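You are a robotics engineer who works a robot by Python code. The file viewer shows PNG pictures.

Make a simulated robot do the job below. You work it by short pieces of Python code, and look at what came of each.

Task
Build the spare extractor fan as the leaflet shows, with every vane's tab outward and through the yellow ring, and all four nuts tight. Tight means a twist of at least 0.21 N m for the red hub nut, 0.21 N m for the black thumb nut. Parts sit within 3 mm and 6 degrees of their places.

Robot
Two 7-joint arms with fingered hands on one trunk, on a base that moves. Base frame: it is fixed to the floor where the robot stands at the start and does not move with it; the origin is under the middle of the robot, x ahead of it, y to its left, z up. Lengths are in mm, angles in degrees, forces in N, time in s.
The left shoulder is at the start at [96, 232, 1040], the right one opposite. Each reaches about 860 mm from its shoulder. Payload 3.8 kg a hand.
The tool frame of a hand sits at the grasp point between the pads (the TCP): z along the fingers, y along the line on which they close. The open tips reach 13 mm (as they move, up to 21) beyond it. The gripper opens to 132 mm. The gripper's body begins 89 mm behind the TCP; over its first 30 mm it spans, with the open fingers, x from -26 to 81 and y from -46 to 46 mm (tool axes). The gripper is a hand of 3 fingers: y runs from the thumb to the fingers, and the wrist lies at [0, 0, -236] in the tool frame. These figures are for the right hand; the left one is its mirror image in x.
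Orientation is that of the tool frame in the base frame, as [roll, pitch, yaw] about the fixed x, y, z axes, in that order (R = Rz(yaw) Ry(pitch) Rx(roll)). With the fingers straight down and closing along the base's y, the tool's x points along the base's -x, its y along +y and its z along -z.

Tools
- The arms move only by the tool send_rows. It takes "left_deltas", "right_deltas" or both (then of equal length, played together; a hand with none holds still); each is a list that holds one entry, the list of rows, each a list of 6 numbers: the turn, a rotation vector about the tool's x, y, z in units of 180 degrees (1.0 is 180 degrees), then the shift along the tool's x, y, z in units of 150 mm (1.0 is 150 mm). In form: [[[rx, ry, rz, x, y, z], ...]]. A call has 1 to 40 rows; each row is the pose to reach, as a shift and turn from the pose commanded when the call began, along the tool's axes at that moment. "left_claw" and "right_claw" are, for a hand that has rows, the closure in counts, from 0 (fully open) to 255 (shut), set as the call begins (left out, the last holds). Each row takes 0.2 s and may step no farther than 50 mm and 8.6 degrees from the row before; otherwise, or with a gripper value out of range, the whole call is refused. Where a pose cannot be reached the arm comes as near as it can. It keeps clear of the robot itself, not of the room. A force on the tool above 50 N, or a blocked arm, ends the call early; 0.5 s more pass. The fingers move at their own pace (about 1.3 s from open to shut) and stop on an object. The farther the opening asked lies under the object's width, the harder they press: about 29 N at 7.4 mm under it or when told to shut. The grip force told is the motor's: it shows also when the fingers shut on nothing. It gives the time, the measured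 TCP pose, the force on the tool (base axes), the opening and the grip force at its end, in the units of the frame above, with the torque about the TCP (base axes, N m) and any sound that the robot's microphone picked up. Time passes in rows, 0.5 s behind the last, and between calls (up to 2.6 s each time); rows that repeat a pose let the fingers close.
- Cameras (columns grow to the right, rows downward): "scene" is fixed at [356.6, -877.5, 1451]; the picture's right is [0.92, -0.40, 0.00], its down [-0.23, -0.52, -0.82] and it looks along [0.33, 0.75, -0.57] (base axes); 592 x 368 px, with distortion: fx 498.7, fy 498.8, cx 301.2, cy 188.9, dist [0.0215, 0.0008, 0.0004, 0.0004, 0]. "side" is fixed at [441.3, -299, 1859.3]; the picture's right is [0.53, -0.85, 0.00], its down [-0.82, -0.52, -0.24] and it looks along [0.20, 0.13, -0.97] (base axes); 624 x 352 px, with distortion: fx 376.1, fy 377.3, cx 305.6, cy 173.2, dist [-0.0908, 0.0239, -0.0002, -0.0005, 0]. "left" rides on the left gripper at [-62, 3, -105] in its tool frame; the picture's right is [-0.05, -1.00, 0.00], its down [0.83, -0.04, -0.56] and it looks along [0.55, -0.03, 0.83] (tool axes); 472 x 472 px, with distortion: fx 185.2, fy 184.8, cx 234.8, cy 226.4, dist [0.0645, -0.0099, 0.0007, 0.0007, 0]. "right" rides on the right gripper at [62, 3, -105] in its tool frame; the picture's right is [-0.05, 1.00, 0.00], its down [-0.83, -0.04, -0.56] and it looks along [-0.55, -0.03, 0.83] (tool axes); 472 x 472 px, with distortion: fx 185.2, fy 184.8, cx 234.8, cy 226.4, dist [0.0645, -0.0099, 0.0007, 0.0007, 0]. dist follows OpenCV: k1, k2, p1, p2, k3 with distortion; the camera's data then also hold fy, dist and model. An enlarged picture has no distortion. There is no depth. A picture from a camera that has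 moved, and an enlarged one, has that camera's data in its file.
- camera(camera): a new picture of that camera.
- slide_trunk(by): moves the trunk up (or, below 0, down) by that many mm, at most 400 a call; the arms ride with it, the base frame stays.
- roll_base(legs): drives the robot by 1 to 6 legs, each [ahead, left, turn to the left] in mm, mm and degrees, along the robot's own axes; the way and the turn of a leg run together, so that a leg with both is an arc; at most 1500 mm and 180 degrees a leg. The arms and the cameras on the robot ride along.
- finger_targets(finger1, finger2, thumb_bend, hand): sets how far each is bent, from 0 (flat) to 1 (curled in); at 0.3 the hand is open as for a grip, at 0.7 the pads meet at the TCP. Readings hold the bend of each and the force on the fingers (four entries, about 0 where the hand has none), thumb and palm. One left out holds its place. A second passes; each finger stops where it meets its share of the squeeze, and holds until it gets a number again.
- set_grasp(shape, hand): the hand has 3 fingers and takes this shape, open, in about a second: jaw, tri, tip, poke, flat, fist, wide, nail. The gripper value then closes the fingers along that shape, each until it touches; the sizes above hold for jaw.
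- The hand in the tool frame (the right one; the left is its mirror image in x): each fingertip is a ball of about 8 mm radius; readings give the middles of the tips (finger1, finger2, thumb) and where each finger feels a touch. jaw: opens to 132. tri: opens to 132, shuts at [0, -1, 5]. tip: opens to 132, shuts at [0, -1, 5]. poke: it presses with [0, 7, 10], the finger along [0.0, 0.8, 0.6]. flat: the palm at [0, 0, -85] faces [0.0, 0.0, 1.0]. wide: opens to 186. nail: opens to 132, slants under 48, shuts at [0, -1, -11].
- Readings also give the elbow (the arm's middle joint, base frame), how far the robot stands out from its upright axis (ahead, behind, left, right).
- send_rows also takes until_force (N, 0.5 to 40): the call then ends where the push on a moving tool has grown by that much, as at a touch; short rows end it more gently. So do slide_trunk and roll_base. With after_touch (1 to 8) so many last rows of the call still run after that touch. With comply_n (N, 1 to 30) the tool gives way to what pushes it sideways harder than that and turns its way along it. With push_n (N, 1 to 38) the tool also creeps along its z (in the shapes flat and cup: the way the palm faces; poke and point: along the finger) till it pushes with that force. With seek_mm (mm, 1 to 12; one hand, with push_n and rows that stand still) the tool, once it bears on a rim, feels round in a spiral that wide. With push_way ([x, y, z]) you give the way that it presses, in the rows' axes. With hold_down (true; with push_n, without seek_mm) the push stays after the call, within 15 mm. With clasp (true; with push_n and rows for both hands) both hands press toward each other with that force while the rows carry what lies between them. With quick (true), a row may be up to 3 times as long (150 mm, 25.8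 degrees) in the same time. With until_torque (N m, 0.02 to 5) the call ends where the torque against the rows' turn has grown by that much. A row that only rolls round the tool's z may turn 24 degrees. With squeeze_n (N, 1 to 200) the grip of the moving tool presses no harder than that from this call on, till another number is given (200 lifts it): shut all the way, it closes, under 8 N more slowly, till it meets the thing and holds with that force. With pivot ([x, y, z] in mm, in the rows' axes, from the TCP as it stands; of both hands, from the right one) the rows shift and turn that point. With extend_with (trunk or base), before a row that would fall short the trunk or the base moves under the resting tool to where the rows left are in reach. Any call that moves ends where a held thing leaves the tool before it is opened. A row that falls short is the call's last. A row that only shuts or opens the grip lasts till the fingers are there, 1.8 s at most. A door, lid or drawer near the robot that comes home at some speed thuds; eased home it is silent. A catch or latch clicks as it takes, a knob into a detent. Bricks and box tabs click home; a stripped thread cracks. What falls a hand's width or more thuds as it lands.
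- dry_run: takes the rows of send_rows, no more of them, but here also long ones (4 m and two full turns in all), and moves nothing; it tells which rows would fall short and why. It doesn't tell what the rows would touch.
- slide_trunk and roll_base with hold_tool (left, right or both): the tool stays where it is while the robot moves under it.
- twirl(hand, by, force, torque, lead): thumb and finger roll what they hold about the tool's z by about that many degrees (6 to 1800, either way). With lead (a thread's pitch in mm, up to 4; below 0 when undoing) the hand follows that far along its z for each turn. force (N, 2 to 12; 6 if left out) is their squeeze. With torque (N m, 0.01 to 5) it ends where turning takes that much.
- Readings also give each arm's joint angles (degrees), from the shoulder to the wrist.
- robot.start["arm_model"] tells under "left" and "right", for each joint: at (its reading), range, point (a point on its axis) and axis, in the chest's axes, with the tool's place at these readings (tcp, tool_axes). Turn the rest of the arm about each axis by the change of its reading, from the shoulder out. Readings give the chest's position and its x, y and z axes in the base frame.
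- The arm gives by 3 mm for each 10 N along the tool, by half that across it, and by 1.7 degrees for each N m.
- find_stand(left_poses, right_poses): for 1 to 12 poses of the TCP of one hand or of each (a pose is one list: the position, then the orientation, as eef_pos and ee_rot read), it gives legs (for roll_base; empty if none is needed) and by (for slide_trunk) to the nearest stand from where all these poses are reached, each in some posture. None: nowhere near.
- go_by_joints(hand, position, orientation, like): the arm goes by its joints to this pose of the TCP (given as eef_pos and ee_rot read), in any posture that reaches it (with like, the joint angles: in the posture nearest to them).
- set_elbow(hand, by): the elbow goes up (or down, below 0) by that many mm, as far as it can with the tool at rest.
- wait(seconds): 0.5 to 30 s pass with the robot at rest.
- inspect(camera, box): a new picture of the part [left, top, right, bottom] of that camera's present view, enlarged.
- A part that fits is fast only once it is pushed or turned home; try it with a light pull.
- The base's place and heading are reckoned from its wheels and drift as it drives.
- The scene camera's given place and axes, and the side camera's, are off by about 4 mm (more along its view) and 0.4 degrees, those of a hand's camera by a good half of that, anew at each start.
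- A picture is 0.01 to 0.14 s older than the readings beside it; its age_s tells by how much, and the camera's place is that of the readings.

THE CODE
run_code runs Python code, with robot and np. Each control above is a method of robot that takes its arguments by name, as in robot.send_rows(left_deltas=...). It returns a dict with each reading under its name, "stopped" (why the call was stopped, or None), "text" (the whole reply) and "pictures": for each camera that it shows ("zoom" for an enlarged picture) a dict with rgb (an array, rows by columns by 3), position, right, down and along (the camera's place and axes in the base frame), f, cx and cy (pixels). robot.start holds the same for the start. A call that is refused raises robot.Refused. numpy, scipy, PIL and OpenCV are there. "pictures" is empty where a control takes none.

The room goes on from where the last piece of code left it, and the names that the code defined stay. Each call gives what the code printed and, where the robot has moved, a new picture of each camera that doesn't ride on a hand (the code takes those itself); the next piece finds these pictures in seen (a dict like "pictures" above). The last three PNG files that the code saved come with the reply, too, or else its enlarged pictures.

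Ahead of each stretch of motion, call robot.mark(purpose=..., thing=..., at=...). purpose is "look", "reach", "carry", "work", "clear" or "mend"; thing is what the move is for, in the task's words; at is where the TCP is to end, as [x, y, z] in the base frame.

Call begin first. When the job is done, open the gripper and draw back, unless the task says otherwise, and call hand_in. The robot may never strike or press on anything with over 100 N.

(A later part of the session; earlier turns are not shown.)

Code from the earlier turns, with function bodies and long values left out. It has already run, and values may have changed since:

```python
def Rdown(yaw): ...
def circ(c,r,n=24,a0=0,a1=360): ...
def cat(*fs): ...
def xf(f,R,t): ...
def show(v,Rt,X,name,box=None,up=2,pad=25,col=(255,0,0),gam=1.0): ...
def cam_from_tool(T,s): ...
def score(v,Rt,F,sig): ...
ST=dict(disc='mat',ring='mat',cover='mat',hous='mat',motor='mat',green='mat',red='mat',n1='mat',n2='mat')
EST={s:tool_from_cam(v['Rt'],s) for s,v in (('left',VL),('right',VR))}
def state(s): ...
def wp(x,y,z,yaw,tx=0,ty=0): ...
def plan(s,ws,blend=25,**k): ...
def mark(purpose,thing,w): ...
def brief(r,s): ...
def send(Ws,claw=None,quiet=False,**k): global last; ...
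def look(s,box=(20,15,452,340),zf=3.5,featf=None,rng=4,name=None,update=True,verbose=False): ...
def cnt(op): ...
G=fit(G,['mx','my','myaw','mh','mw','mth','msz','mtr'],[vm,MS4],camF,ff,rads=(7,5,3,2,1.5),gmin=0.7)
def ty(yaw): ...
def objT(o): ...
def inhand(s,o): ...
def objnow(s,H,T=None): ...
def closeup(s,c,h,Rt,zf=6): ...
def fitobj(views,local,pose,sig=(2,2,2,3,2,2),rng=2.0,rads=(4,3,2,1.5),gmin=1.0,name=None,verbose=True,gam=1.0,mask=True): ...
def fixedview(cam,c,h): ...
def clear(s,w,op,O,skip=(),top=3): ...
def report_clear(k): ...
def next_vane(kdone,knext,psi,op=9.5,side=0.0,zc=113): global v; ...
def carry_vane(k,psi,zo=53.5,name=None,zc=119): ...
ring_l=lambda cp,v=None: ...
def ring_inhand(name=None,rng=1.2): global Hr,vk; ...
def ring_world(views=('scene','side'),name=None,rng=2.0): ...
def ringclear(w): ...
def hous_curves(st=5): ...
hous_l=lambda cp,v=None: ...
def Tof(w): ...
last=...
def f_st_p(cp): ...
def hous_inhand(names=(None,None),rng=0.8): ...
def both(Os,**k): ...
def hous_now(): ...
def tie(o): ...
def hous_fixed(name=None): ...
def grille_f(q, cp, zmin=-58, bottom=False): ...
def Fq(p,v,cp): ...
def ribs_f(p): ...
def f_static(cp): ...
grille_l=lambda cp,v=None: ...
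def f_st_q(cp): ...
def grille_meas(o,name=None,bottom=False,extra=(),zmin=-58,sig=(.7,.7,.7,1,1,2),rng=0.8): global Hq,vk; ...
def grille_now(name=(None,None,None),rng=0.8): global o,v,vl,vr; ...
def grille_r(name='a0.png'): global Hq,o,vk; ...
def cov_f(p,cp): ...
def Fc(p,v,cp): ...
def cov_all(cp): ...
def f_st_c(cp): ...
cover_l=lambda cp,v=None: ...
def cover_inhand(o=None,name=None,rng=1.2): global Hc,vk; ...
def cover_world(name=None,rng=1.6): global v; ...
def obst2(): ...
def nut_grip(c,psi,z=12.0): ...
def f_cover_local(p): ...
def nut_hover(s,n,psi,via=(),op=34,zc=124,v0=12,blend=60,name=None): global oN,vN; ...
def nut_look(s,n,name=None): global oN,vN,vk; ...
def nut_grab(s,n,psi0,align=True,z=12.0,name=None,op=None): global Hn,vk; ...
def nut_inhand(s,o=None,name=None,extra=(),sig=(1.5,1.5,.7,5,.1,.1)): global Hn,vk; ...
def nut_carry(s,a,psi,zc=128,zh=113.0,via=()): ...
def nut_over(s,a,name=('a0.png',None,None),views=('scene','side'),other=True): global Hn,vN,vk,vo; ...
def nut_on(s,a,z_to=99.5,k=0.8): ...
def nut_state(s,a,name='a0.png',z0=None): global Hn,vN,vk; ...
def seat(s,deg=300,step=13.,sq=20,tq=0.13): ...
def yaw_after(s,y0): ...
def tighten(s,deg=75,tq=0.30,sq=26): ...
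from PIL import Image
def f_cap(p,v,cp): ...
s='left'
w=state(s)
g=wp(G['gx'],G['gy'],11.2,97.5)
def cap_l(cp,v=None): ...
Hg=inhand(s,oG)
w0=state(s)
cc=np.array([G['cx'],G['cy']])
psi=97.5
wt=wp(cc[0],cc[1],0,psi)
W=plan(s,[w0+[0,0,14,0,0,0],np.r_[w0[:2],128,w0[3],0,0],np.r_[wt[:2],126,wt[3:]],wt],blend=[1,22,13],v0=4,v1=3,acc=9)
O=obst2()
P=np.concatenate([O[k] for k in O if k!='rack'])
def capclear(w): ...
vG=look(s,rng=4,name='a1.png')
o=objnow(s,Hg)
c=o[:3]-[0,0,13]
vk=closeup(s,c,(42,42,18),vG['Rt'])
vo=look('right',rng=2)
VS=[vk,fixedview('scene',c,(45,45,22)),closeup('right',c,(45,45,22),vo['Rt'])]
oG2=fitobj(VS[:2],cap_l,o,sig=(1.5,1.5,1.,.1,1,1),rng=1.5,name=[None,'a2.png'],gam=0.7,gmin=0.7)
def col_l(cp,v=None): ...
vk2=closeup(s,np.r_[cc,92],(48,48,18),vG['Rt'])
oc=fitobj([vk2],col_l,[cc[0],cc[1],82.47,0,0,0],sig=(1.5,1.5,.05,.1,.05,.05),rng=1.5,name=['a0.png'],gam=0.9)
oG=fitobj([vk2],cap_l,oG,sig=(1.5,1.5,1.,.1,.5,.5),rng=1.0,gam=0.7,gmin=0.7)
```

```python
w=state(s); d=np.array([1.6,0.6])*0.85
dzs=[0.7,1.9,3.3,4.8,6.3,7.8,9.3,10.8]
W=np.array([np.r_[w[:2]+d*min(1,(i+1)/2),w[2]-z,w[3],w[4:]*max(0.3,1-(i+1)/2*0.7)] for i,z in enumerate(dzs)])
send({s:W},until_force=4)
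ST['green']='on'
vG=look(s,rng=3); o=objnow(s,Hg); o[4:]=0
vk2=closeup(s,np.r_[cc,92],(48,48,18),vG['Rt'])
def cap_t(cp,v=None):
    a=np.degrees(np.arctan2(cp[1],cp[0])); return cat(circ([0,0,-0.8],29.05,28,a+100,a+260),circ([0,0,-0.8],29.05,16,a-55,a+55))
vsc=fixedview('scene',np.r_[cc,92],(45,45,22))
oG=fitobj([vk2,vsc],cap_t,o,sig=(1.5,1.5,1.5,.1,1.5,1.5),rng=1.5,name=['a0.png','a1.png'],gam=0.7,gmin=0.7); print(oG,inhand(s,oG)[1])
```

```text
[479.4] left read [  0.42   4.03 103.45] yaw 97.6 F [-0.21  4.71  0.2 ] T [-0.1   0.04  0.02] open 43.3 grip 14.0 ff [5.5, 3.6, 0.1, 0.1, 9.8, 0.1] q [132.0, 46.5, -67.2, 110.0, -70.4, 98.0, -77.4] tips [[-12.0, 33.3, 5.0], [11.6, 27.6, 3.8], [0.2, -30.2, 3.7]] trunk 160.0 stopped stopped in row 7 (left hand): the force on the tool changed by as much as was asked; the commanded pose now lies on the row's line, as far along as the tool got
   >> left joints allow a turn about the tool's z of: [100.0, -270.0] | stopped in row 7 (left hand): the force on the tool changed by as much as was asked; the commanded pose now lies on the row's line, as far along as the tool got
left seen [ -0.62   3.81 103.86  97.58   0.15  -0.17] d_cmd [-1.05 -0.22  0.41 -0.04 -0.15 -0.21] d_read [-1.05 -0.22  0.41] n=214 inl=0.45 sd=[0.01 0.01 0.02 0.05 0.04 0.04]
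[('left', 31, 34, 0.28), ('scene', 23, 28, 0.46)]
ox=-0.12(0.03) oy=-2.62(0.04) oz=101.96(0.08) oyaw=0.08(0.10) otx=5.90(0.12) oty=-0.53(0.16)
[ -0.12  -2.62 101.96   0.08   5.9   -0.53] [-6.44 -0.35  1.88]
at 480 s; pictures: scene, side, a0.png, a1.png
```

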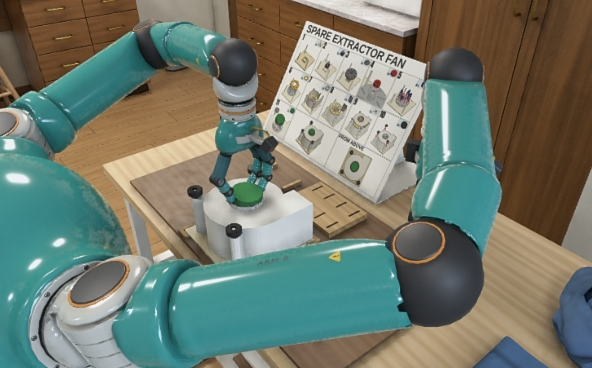

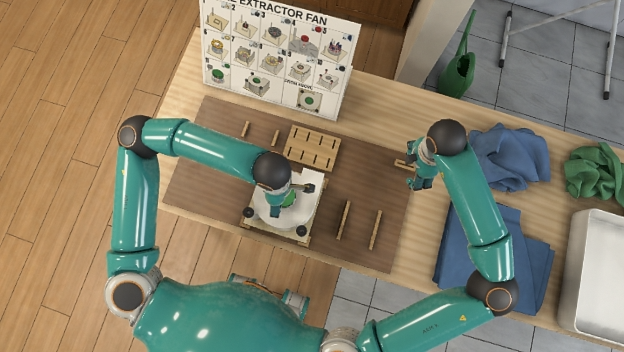

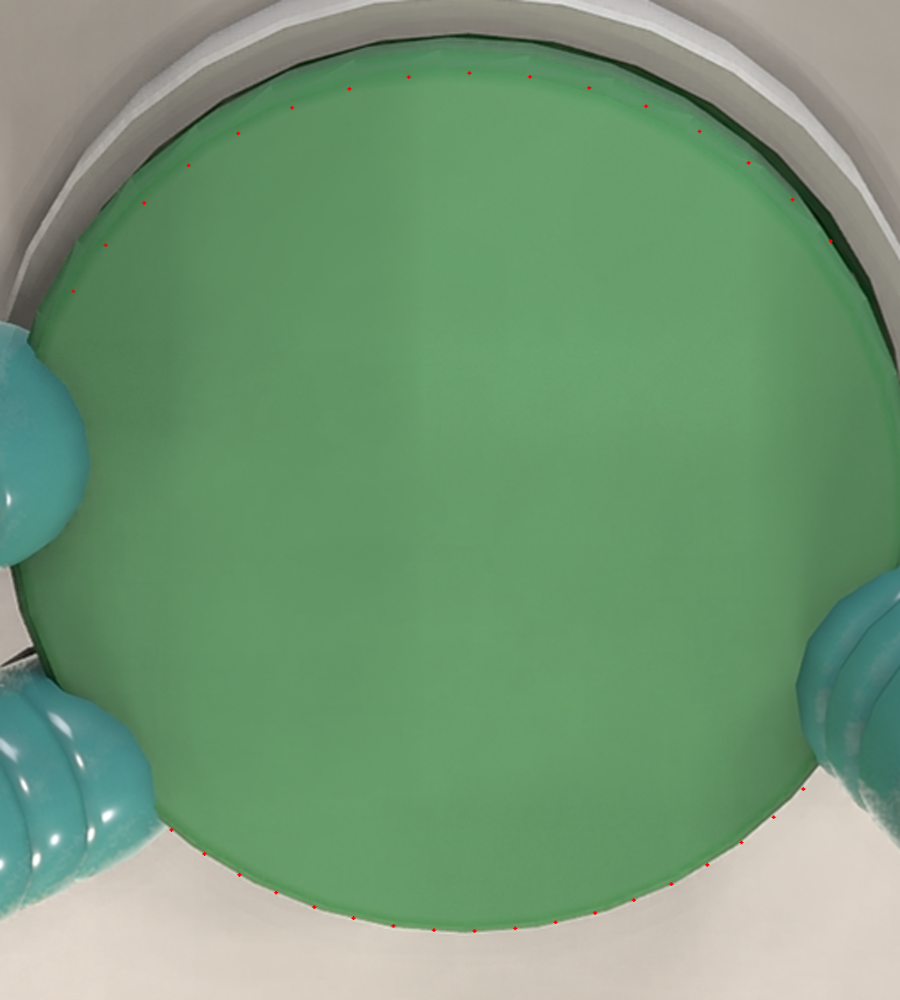

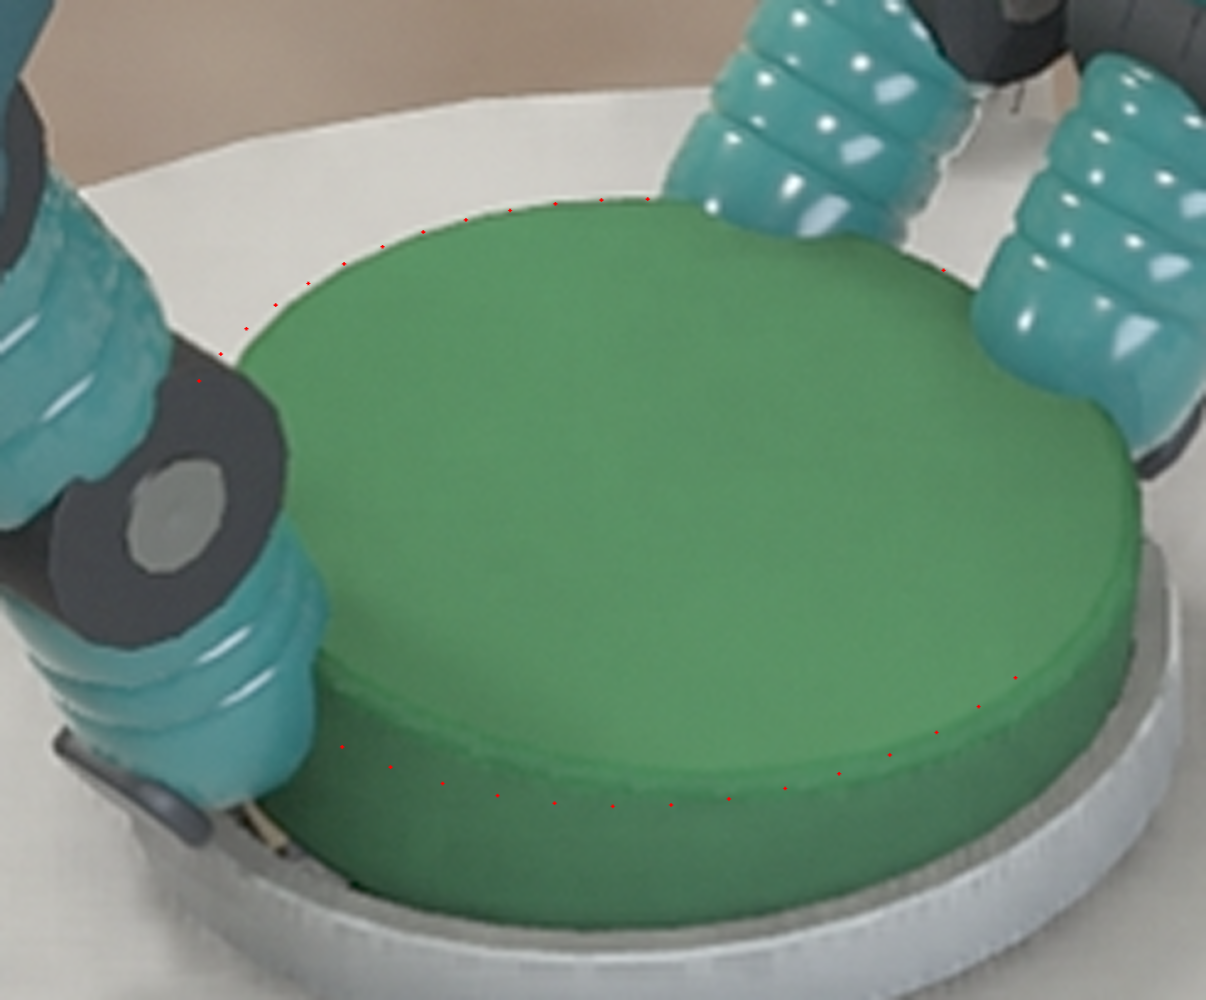

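```python
def cap_t(cp,v=None):
    a=np.degrees(np.arctan2(cp[1],cp[0])); return cat(circ([0,0,-0.8],29.05,28,a+100,a+260),circ([0,0,-0.8],29.05,16,a-60,a+60),circ([0,0,0],28.2,16,a-60,a+60))
best=[]
for tx in (6,8,10,12):
  for oy in (-2.5,-4):
    o=fitobj([vk2,vsc],cap_t,[0.5,oy,102,0,tx,0],sig=(2,2,2,.1,3,3),rng=1.6,verbose=False,gam=0.7,gmin=0.7)
    R,t=objT(o); sc=sum(score(v,v['Rt'],xf(cap_t(R.T@(v['Rt'][1]-t)),R,t),1.2) for v in (vk2,vsc)); best.append((sc,tuple(o))); print(round(sc,2),o)
oG=np.array(max(best)[1]); R,t=objT(oG)
X=xf(cat(circ([0,0,-0.8],29.05,48),circ([0,0,-15.2],29.05,48)),R,t)[0]
vr=closeup('right',np.r_[cc,92],(48,48,25),vo['Rt']); vsd=fixedview('side',np.r_[cc,92],(48,48,22))
show(vk2,vk2['Rt'],X,'a0.png',box=[0,0,3000,3000],up=None,gam=0.7); show(vsc,vsc['Rt'],X,'a1.png',box=[0,0,3000,3000],up=None,gam=0.7); show(vr,vr['Rt'],X[:1],'a2.png',box=[0,0,3000,3000],up=None,gam=0.8)
```

```text
46.95 [  0.92  -4.67 103.42   0.     8.46   2.1 ]
46.28 [  0.87  -4.69 103.44   0.     8.5    2.03]
47.35 [  0.88  -4.57 103.34  -0.     8.36   2.12]
46.57 [  0.9   -4.59 103.37   0.     8.39   2.04]
46.47 [  0.89  -4.59 103.38  -0.     8.39   2.02]
46.6 [  0.9   -4.59 103.37  -0.     8.39   2.05]
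46.71 [  0.91  -4.59 103.37  -0.     8.39   2.05]
46.99 [  0.89  -4.68 103.43  -0.     8.48   2.12]
at 480 s; pictures: a0.png, a1.png, a2.png
```

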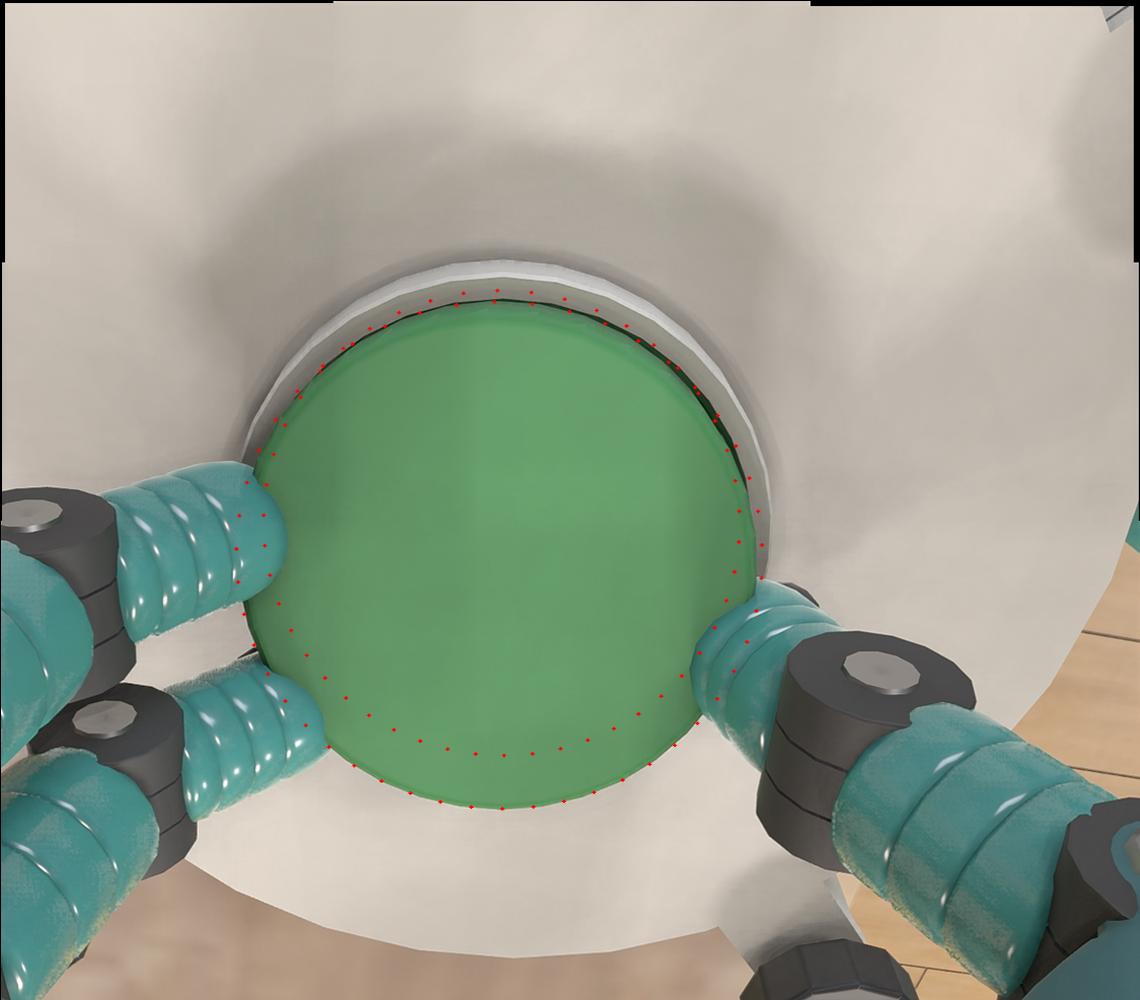

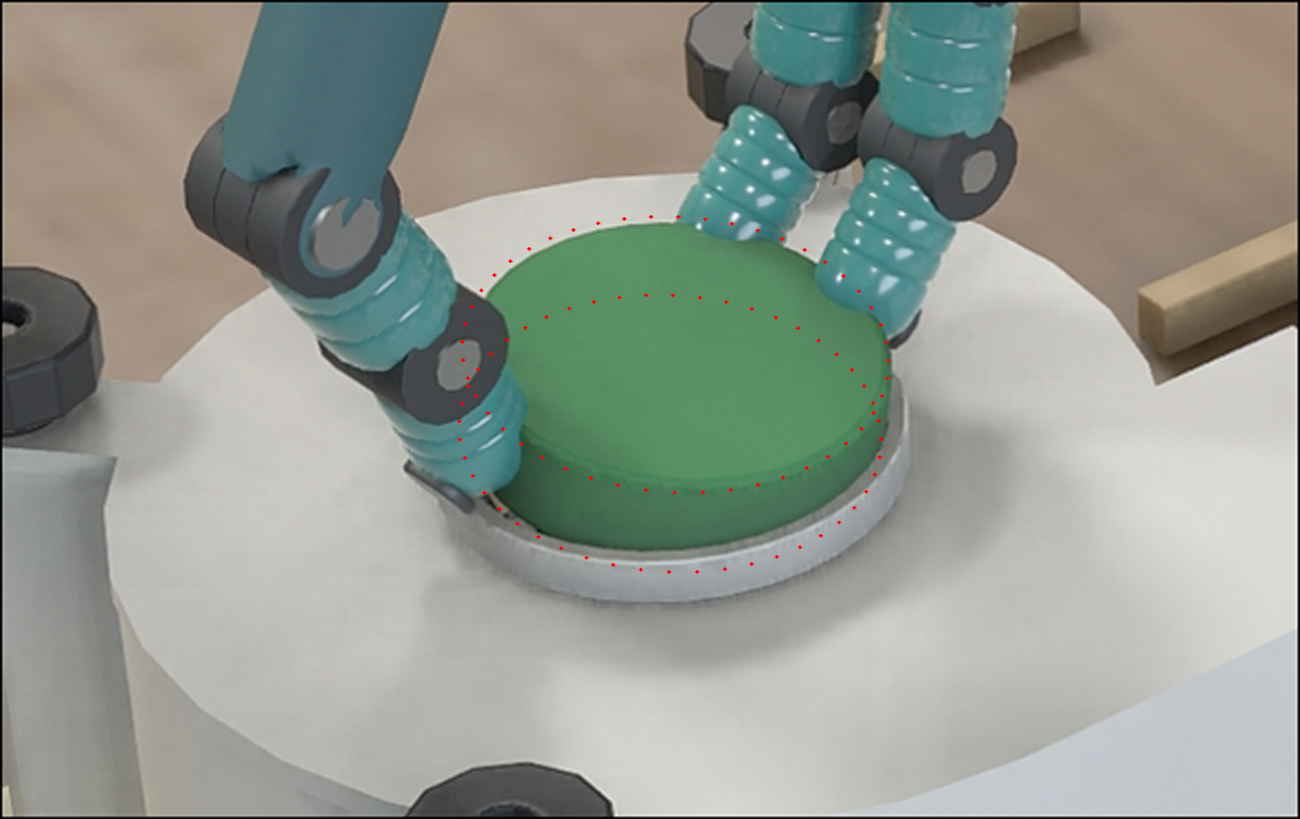

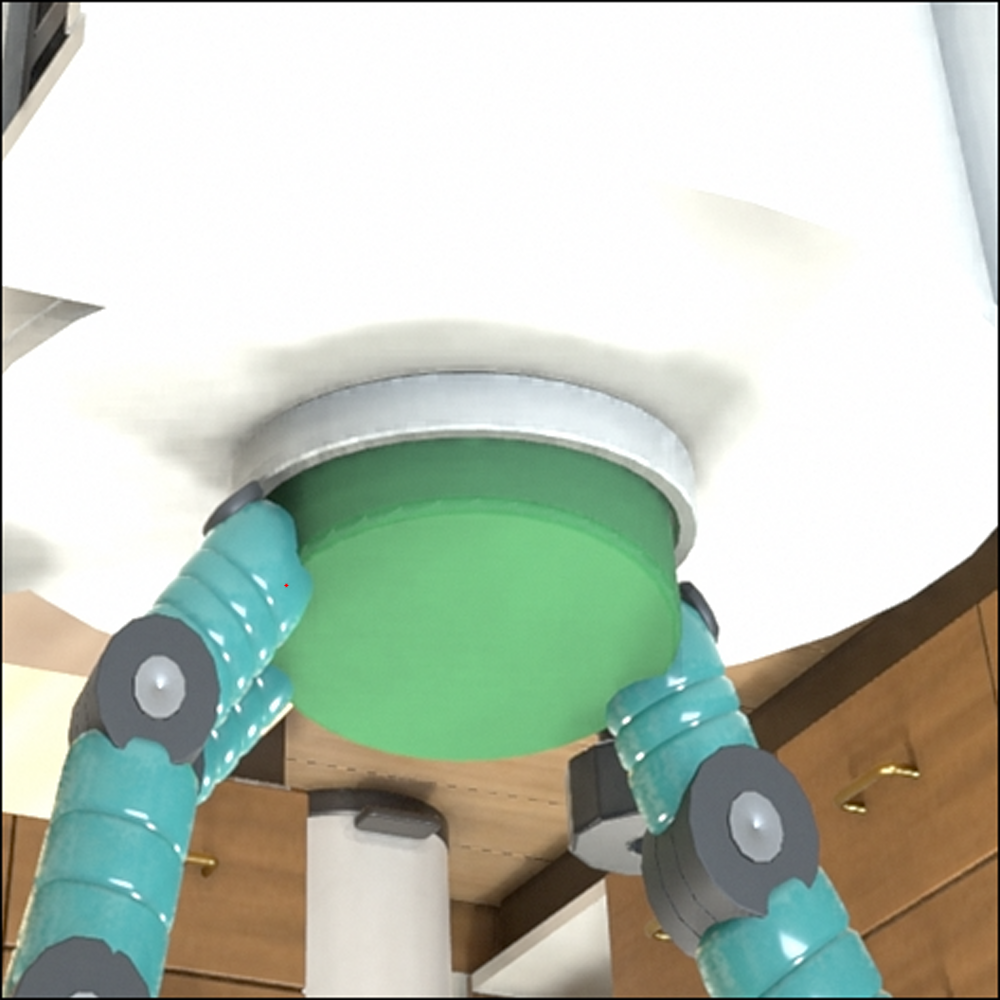

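```python
w=state(s); mark('mend','green cap',w)
send({s:np.array([w]*2)},claw={s:cnt(68)})
vG=look(s,rng=3)
vk2=closeup(s,np.r_[cc,92],(48,48,18),vG['Rt']); vsc=fixedview('scene',np.r_[cc,92],(45,45,22))
def fitcap(views,starts,name=('a0.png','a1.png')):
    best=[]
    for st in starts:
        o=fitobj(views,cap_t,st,sig=(2,2,2,.1,3,3),rng=1.6,verbose=False,gam=0.7,gmin=0.7)
        R,t=objT(o); sc=sum(score(v,v['Rt'],xf(cap_t(R.T@(v['Rt'][1]-t)),R,t),1.2) for v in views); best.append((sc,tuple(o))); print(round(sc,2),o)
    o=np.array(max(best)[1]); R,t=objT(o); X=xf(circ([0,0,-0.8],29.05,48),R,t)[0]
    for v,n in zip(views,name): show(v,v['Rt'],X,n,box=[0,0,3000,3000],up=None,gam=0.7)
    return o
oG=fitcap([vk2,vsc],[[0.3,-1.2,98.5,0,0,0],[0.3,-2,100,0,3,0],[0.5,-3,101.5,0,6,0],[0.9,-4.5,103.3,0,8,2]])
```

```text
[481.3] left read [  0.2    3.57 103.45] yaw 97.4 F [ 0.2   0.36 -0.8 ] T [-0.01 -0.02  0.  ] open 67.7 grip 0.0 ff [0.1, 0.0, 0.0, 0.0, 0.0, 0.1] q [131.9, 46.7, -67.0, 110.2, -70.4, 97.9, -77.5] tips [[-11.2, 42.4, 6.5], [11.5, 41.6, 5.1], [0.2, -43.7, 4.0]] trunk 160.0 stopped None
   >> left joints allow a turn about the tool's z of: [100.0, -270.0]
left seen [ -0.67   3.53 103.5   97.51   0.05  -0.17] d_cmd [-0.04 -0.28 -0.35 -0.07 -0.1  -0.  ] d_read [-0.87 -0.04  0.06] n=222 inl=0.47 sd=[0.02 0.01 0.02 0.05 0.04 0.04]
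70.44 [ 1.31 -3.32 98.88 -0.    2.55  1.63]
70.67 [ 1.22 -3.4  98.91 -0.    2.65  1.43]
68.3 [ 1.23 -4.31 98.93  0.    5.21  1.73]
70.51 [ 1.3  -3.33 98.88 -0.    2.59  1.65]
at 481 s; pictures: scene, side, a0.png, a1.png
```

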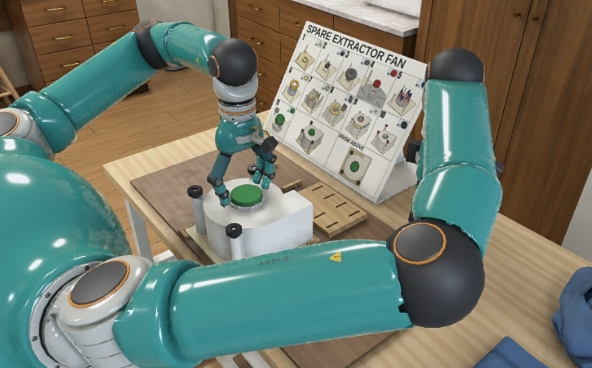

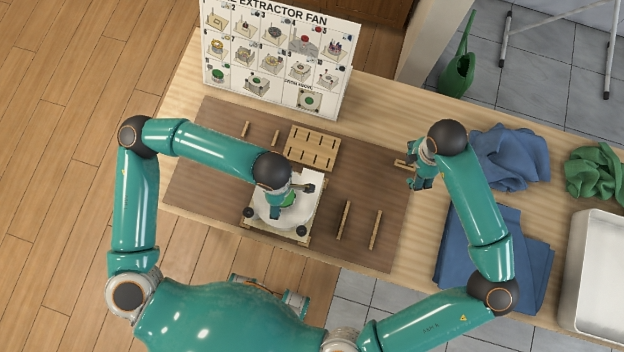

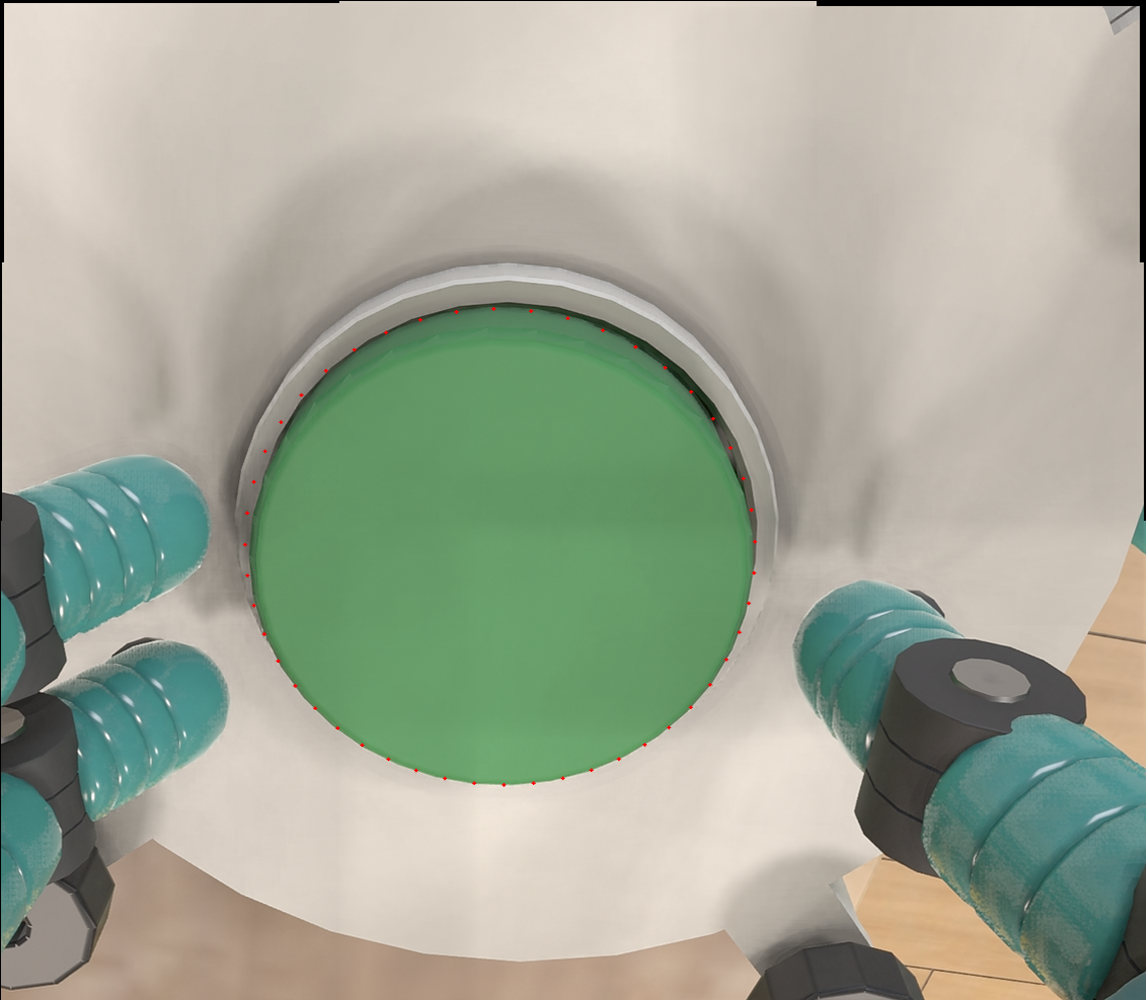

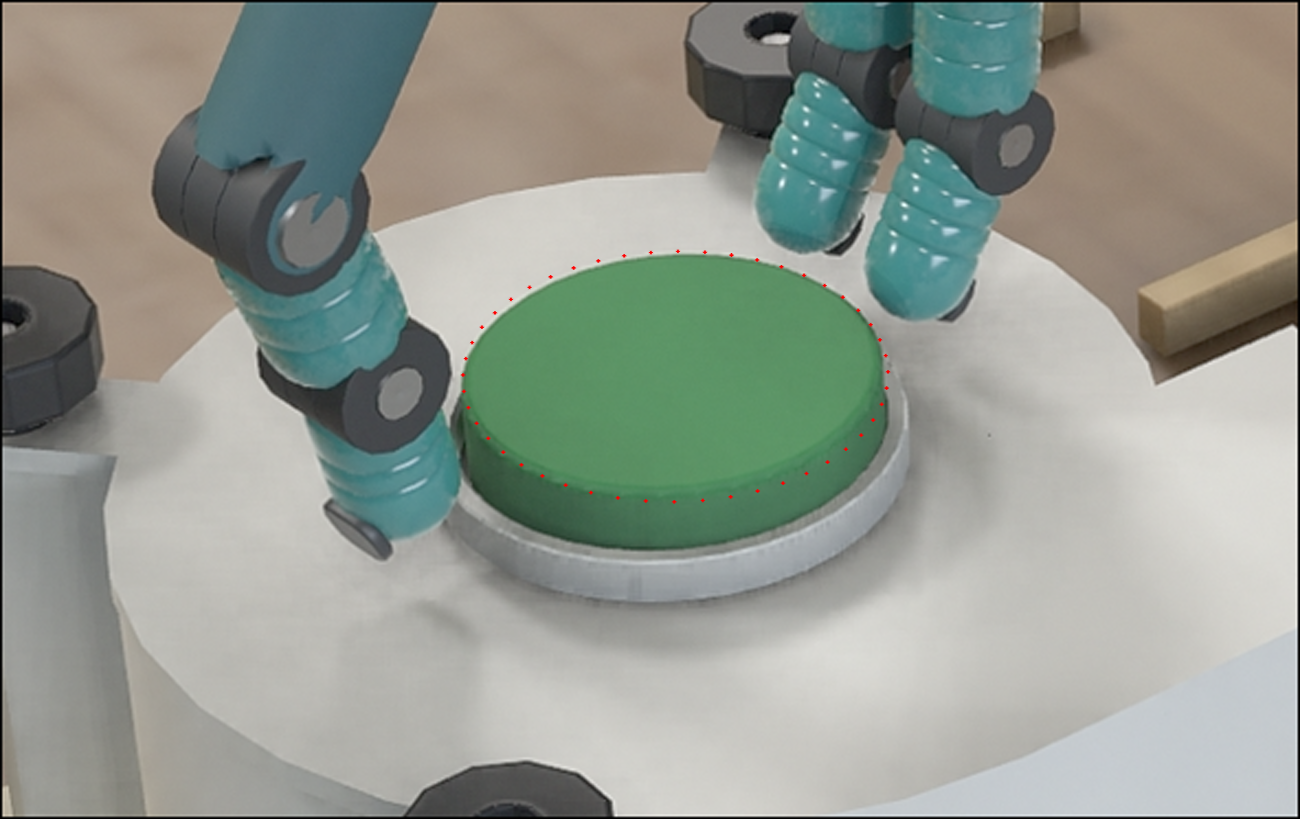

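```python
def cap_s(cp,v=None):
    a=np.degrees(np.arctan2(cp[1],cp[0])); return cat(circ([0,0,-0.6],28.9,36,a+85,a+275),circ([0,0,0],28.15,16,a-50,a+50))
vsd=fixedview('side',np.r_[cc,92],(45,45,22))
for vv in ([vk2],[vsc],[vk2,vsc]):
    o=fitobj(vv,cap_s,[0.8,-1.2,98.5,0,0,0],sig=(1,1,1,.1,1,1),rng=1.2,rads=(3,2,1.5),gam=0.7,gmin=0.5,name=['a0.png','a1.png'] if len(vv)>1 else None); print(o)
vr=closeup('right',np.r_[cc,92],(48,48,25),vo['Rt']); show(vr,vr['Rt'],X[:1],'a2.png',box=[0,0,3000,3000],up=None,gam=1.0)
```

```text
[('left', 51, 52, 0.28)]
ox=0.75(0.03) oy=-1.23(0.04) oz=98.00(0.10) oyaw=0.00(0.10) otx=-1.29(0.13) oty=0.16(0.13)
[ 0.75 -1.23 98.    0.   -1.29  0.16]
[('scene', 52, 52, 0.16)]
ox=1.06(0.37) oy=-2.58(0.62) oz=98.03(0.49) oyaw=-0.00(0.10) otx=0.88(0.12) oty=-0.79(0.16)
[ 1.06 -2.58 98.03 -0.    0.88 -0.79]
[('left', 50, 52, 0.32), ('scene', 43, 52, 0.74)]
ox=0.68(0.03) oy=-2.37(0.03) oz=98.26(0.05) oyaw=0.00(0.10) otx=1.35(0.08) oty=-0.39(0.11)
[ 0.68 -2.37 98.26  0.    1.35 -0.39]
at 481 s; pictures: a0.png, a1.png, a2.png
```

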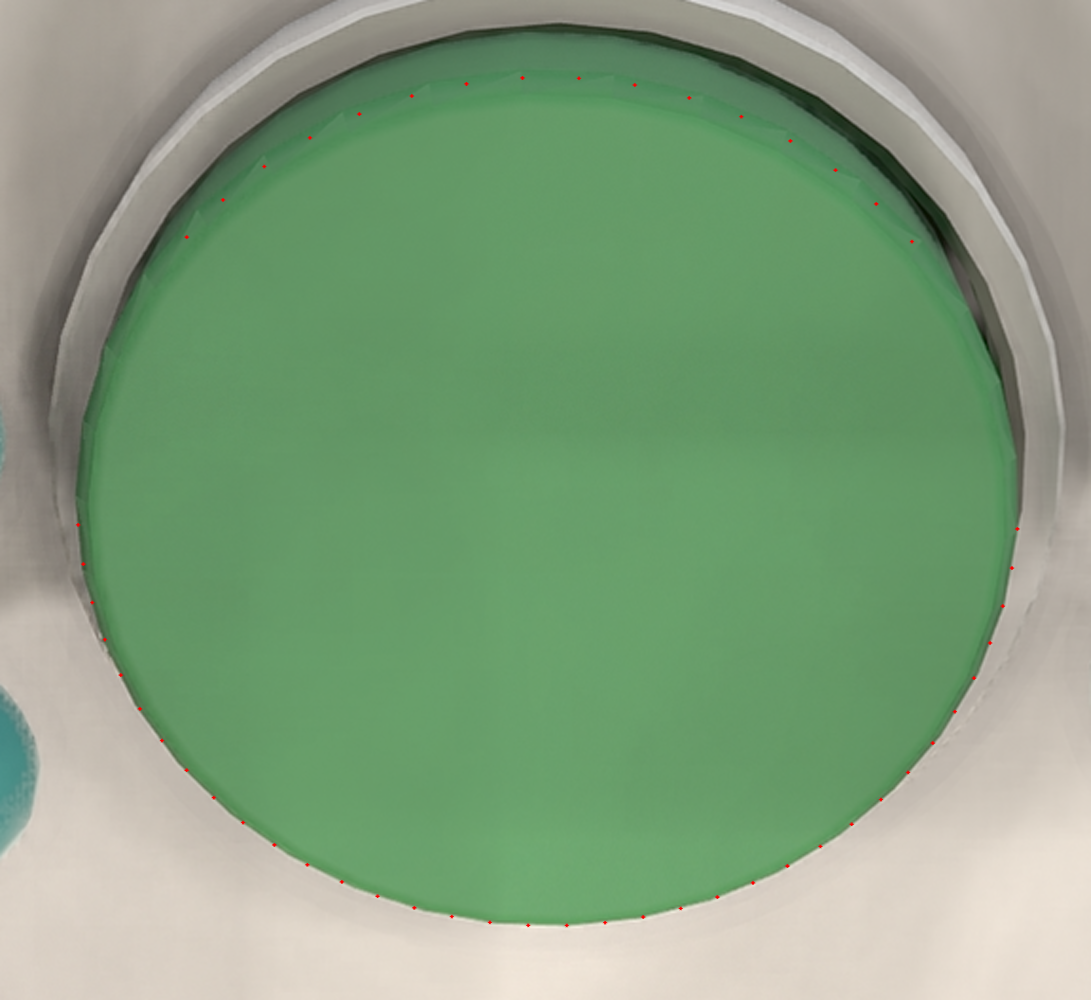

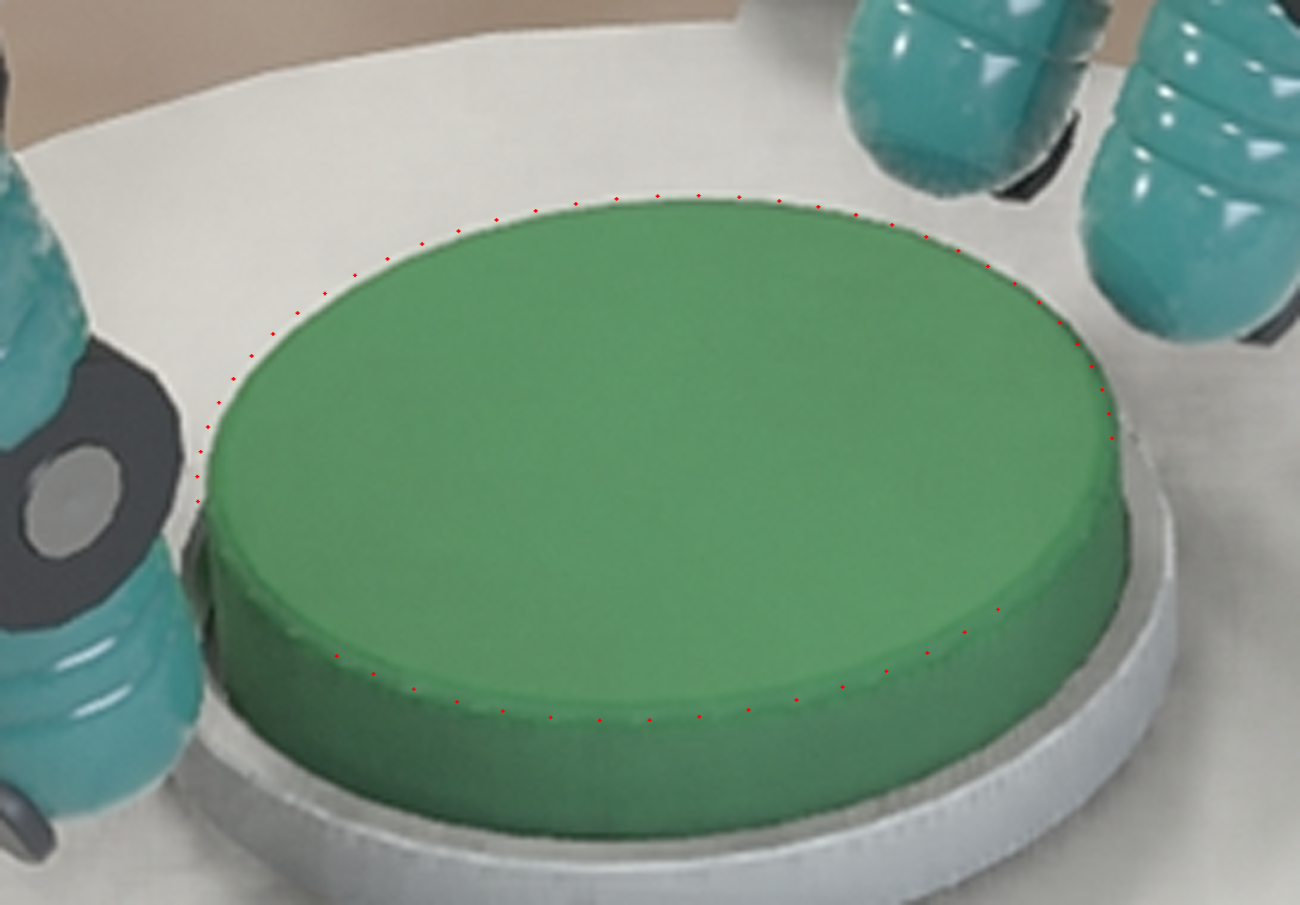

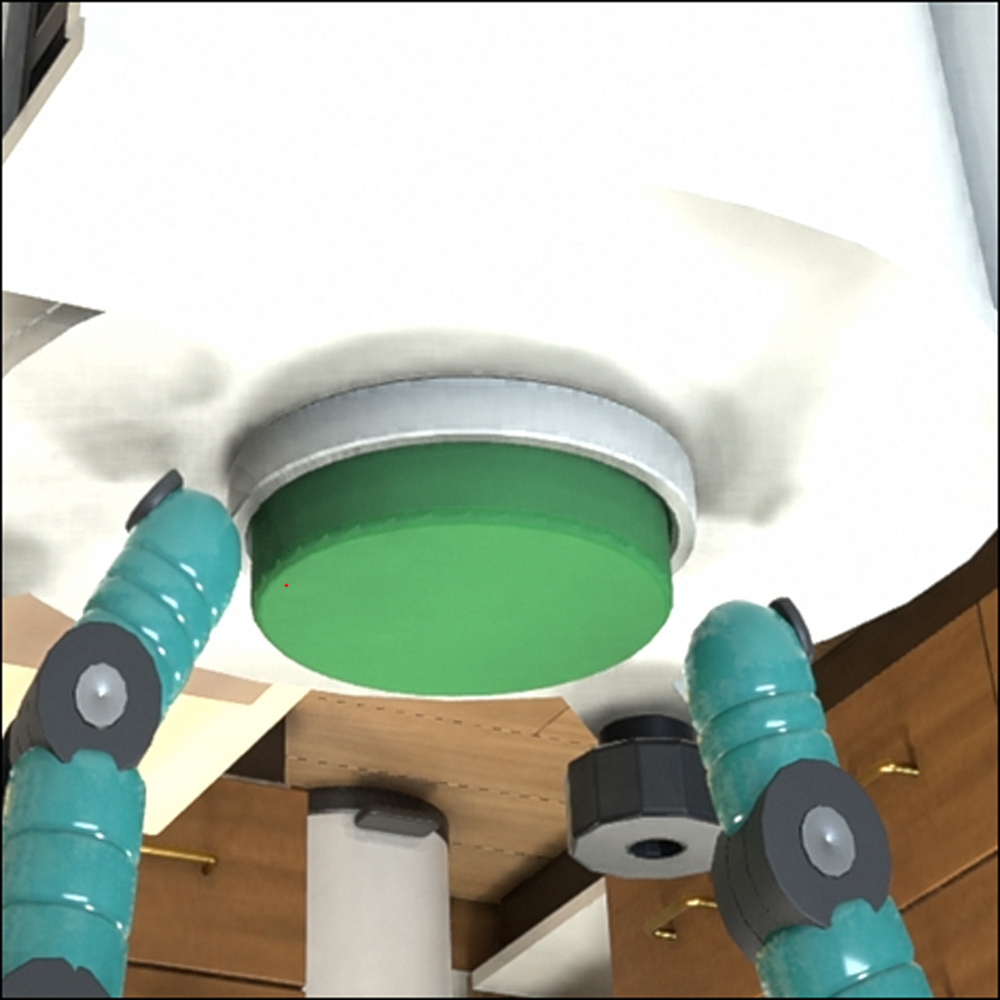

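```python
def zoomsave(cam,box,name,up=2):
    r=robot.inspect(camera=cam,box=box); im=Image.fromarray(r['pictures']['zoom']['rgb']); im.resize((im.width*up,im.height*up),Image.LANCZOS).save(name)
zoomsave('side',[238,68,274,98],'a0.png'); zoomsave('scene',[290,122,326,150],'a1.png'); zoomsave('scene',[262,103,298,140],'a2.png')
```

```text
at 481 s; pictures: a0.png, a1.png, a2.png
```

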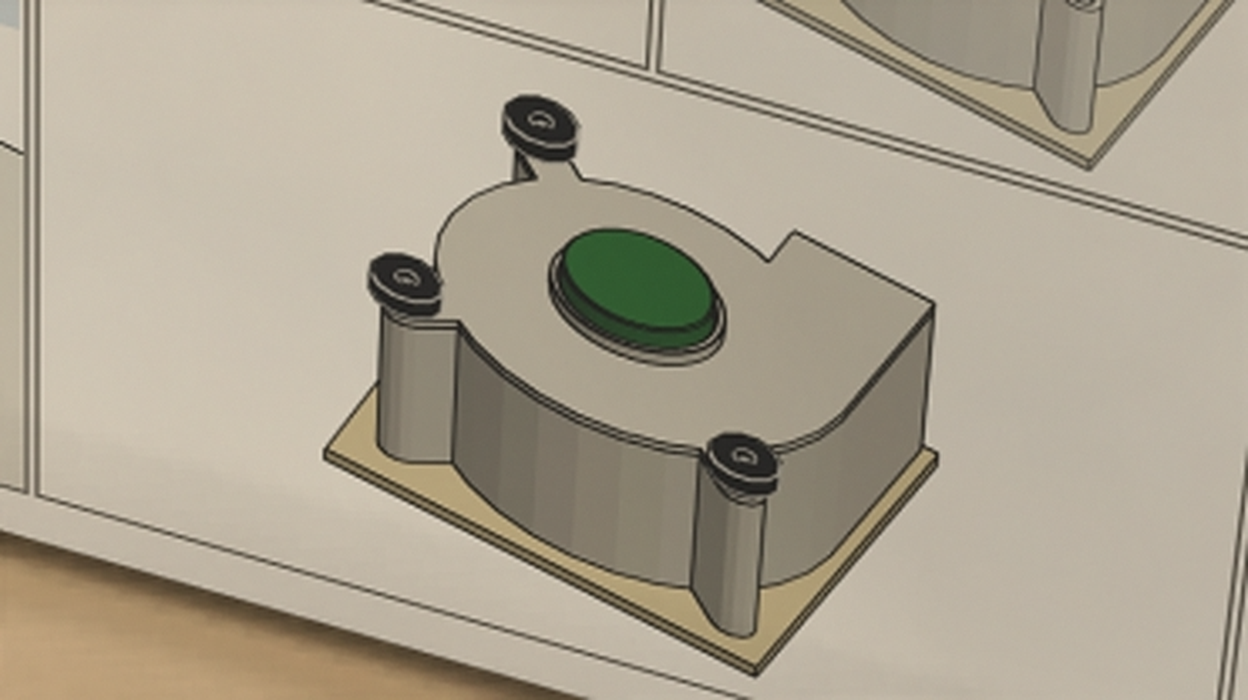

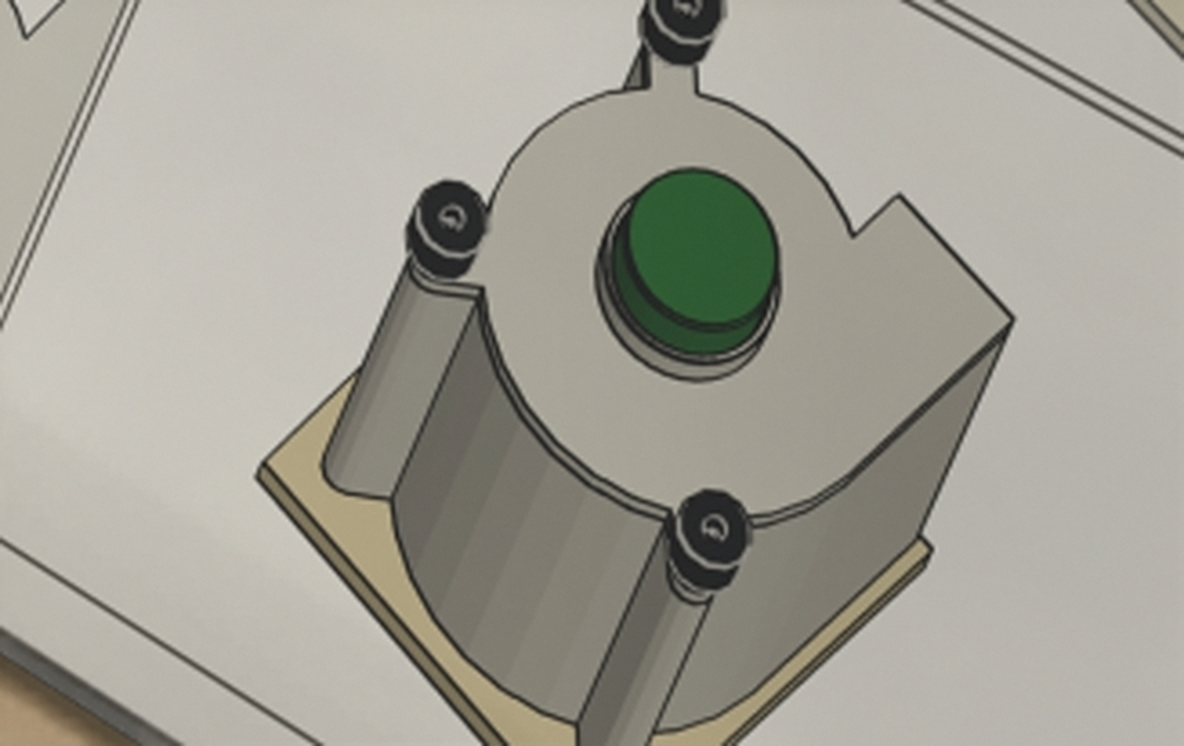

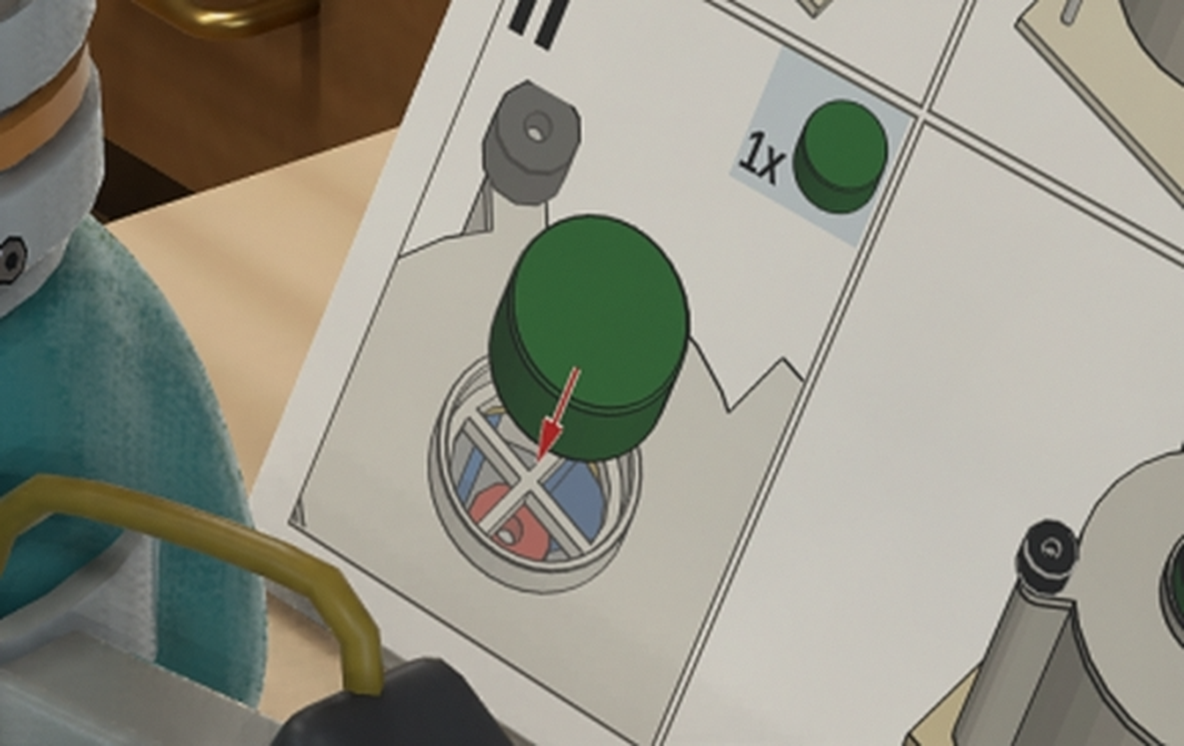

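```python
w=state(s); top=wp(0.7,-1.5,116.5,w[3]); mark('work','green cap',wp(0.7,-1.5,110,w[3]))
W=np.array([np.r_[(w+(top-w)*x**2)[:2],(w+(top-w)*x)[2:]] for x in (0.35,0.75,1)])
send({s:W},quiet=True)
W=np.array([np.r_[top[:2],z,top[3:]] for z in (116.3,115.7,114.3,112.6,111,109.5,108,106.5,105,103.5)])
r=send({s:W},claw={s:cnt(28)},until_force=15)
print(r['text'][-500:])
vsc=fixedview('scene',np.r_[cc,92],(45,45,22))
o=fitobj([vsc],cap_s,[1.06,-2.58,98.03,0,0.88,-0.79],sig=(.1,.1,2,.1,1,1),rng=1.2,rads=(3,2,1.5),gam=0.7,gmin=0.5,name=['a0.png']); print(o)
```

```text
[485.9] left read [  3.22  -3.84 112.05] yaw 97.5 F [0.37 0.63 3.1 ] T [-0.02  0.01  0.  ] open 27.3 grip 0.0 ff [0.1, 1.9, 0.0, 0.1, 0.9, 0.1] q [132.7, 45.5, -66.5, 108.1, -70.0, 98.7, -77.6] tips [[-12.5, 23.2, 5.2], [12.7, 22.9, 5.4], [-0.3, -23.2, 4.6]] trunk 159.0 stopped stopped in row 10 (left hand): the force on the tool changed by as much as was asked; the commanded pose now lies on the row's line, as far along as the tool got
   >> left joints allow a turn about the tool's z of: [100.0, -270.0] | stopped in row 10 (left hand): the force on the tool changed by as much as was asked; the commanded pose now lies on the row's line, as far along as the tool got
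620.7, 1135.6]
left joints allow a turn about the tool's z of: [100.0, -270.0]
trunk travel left (down, up): [-322.0, 159.0]
robot x, y, heading: [169.2, -262.9, 14.8]
stands out: [611.0, 284.0, 352.0, 526.0]
chest position: [217.2, -246.7, 1023.1]
chest axes: [[0.8266, 0.2225, -0.517], [-0.26, 0.9656, -0.0001], [0.4992, 0.1345, 0.856]]
stopped in row 10 (left hand): the force on the tool changed by as much as was asked; the commanded pose now lies on the row's line, as far along as the tool got
[('scene', 30, 35, 0.08)]
ox=1.09(0.07) oy=-2.60(0.09) oz=98.47(0.08) oyaw=-0.00(0.10) otx=0.06(0.14) oty=0.41(0.21)
[ 1.09 -2.6  98.47 -0.    0.06  0.41]
at 486 s; pictures: scene, side, a0.png
```

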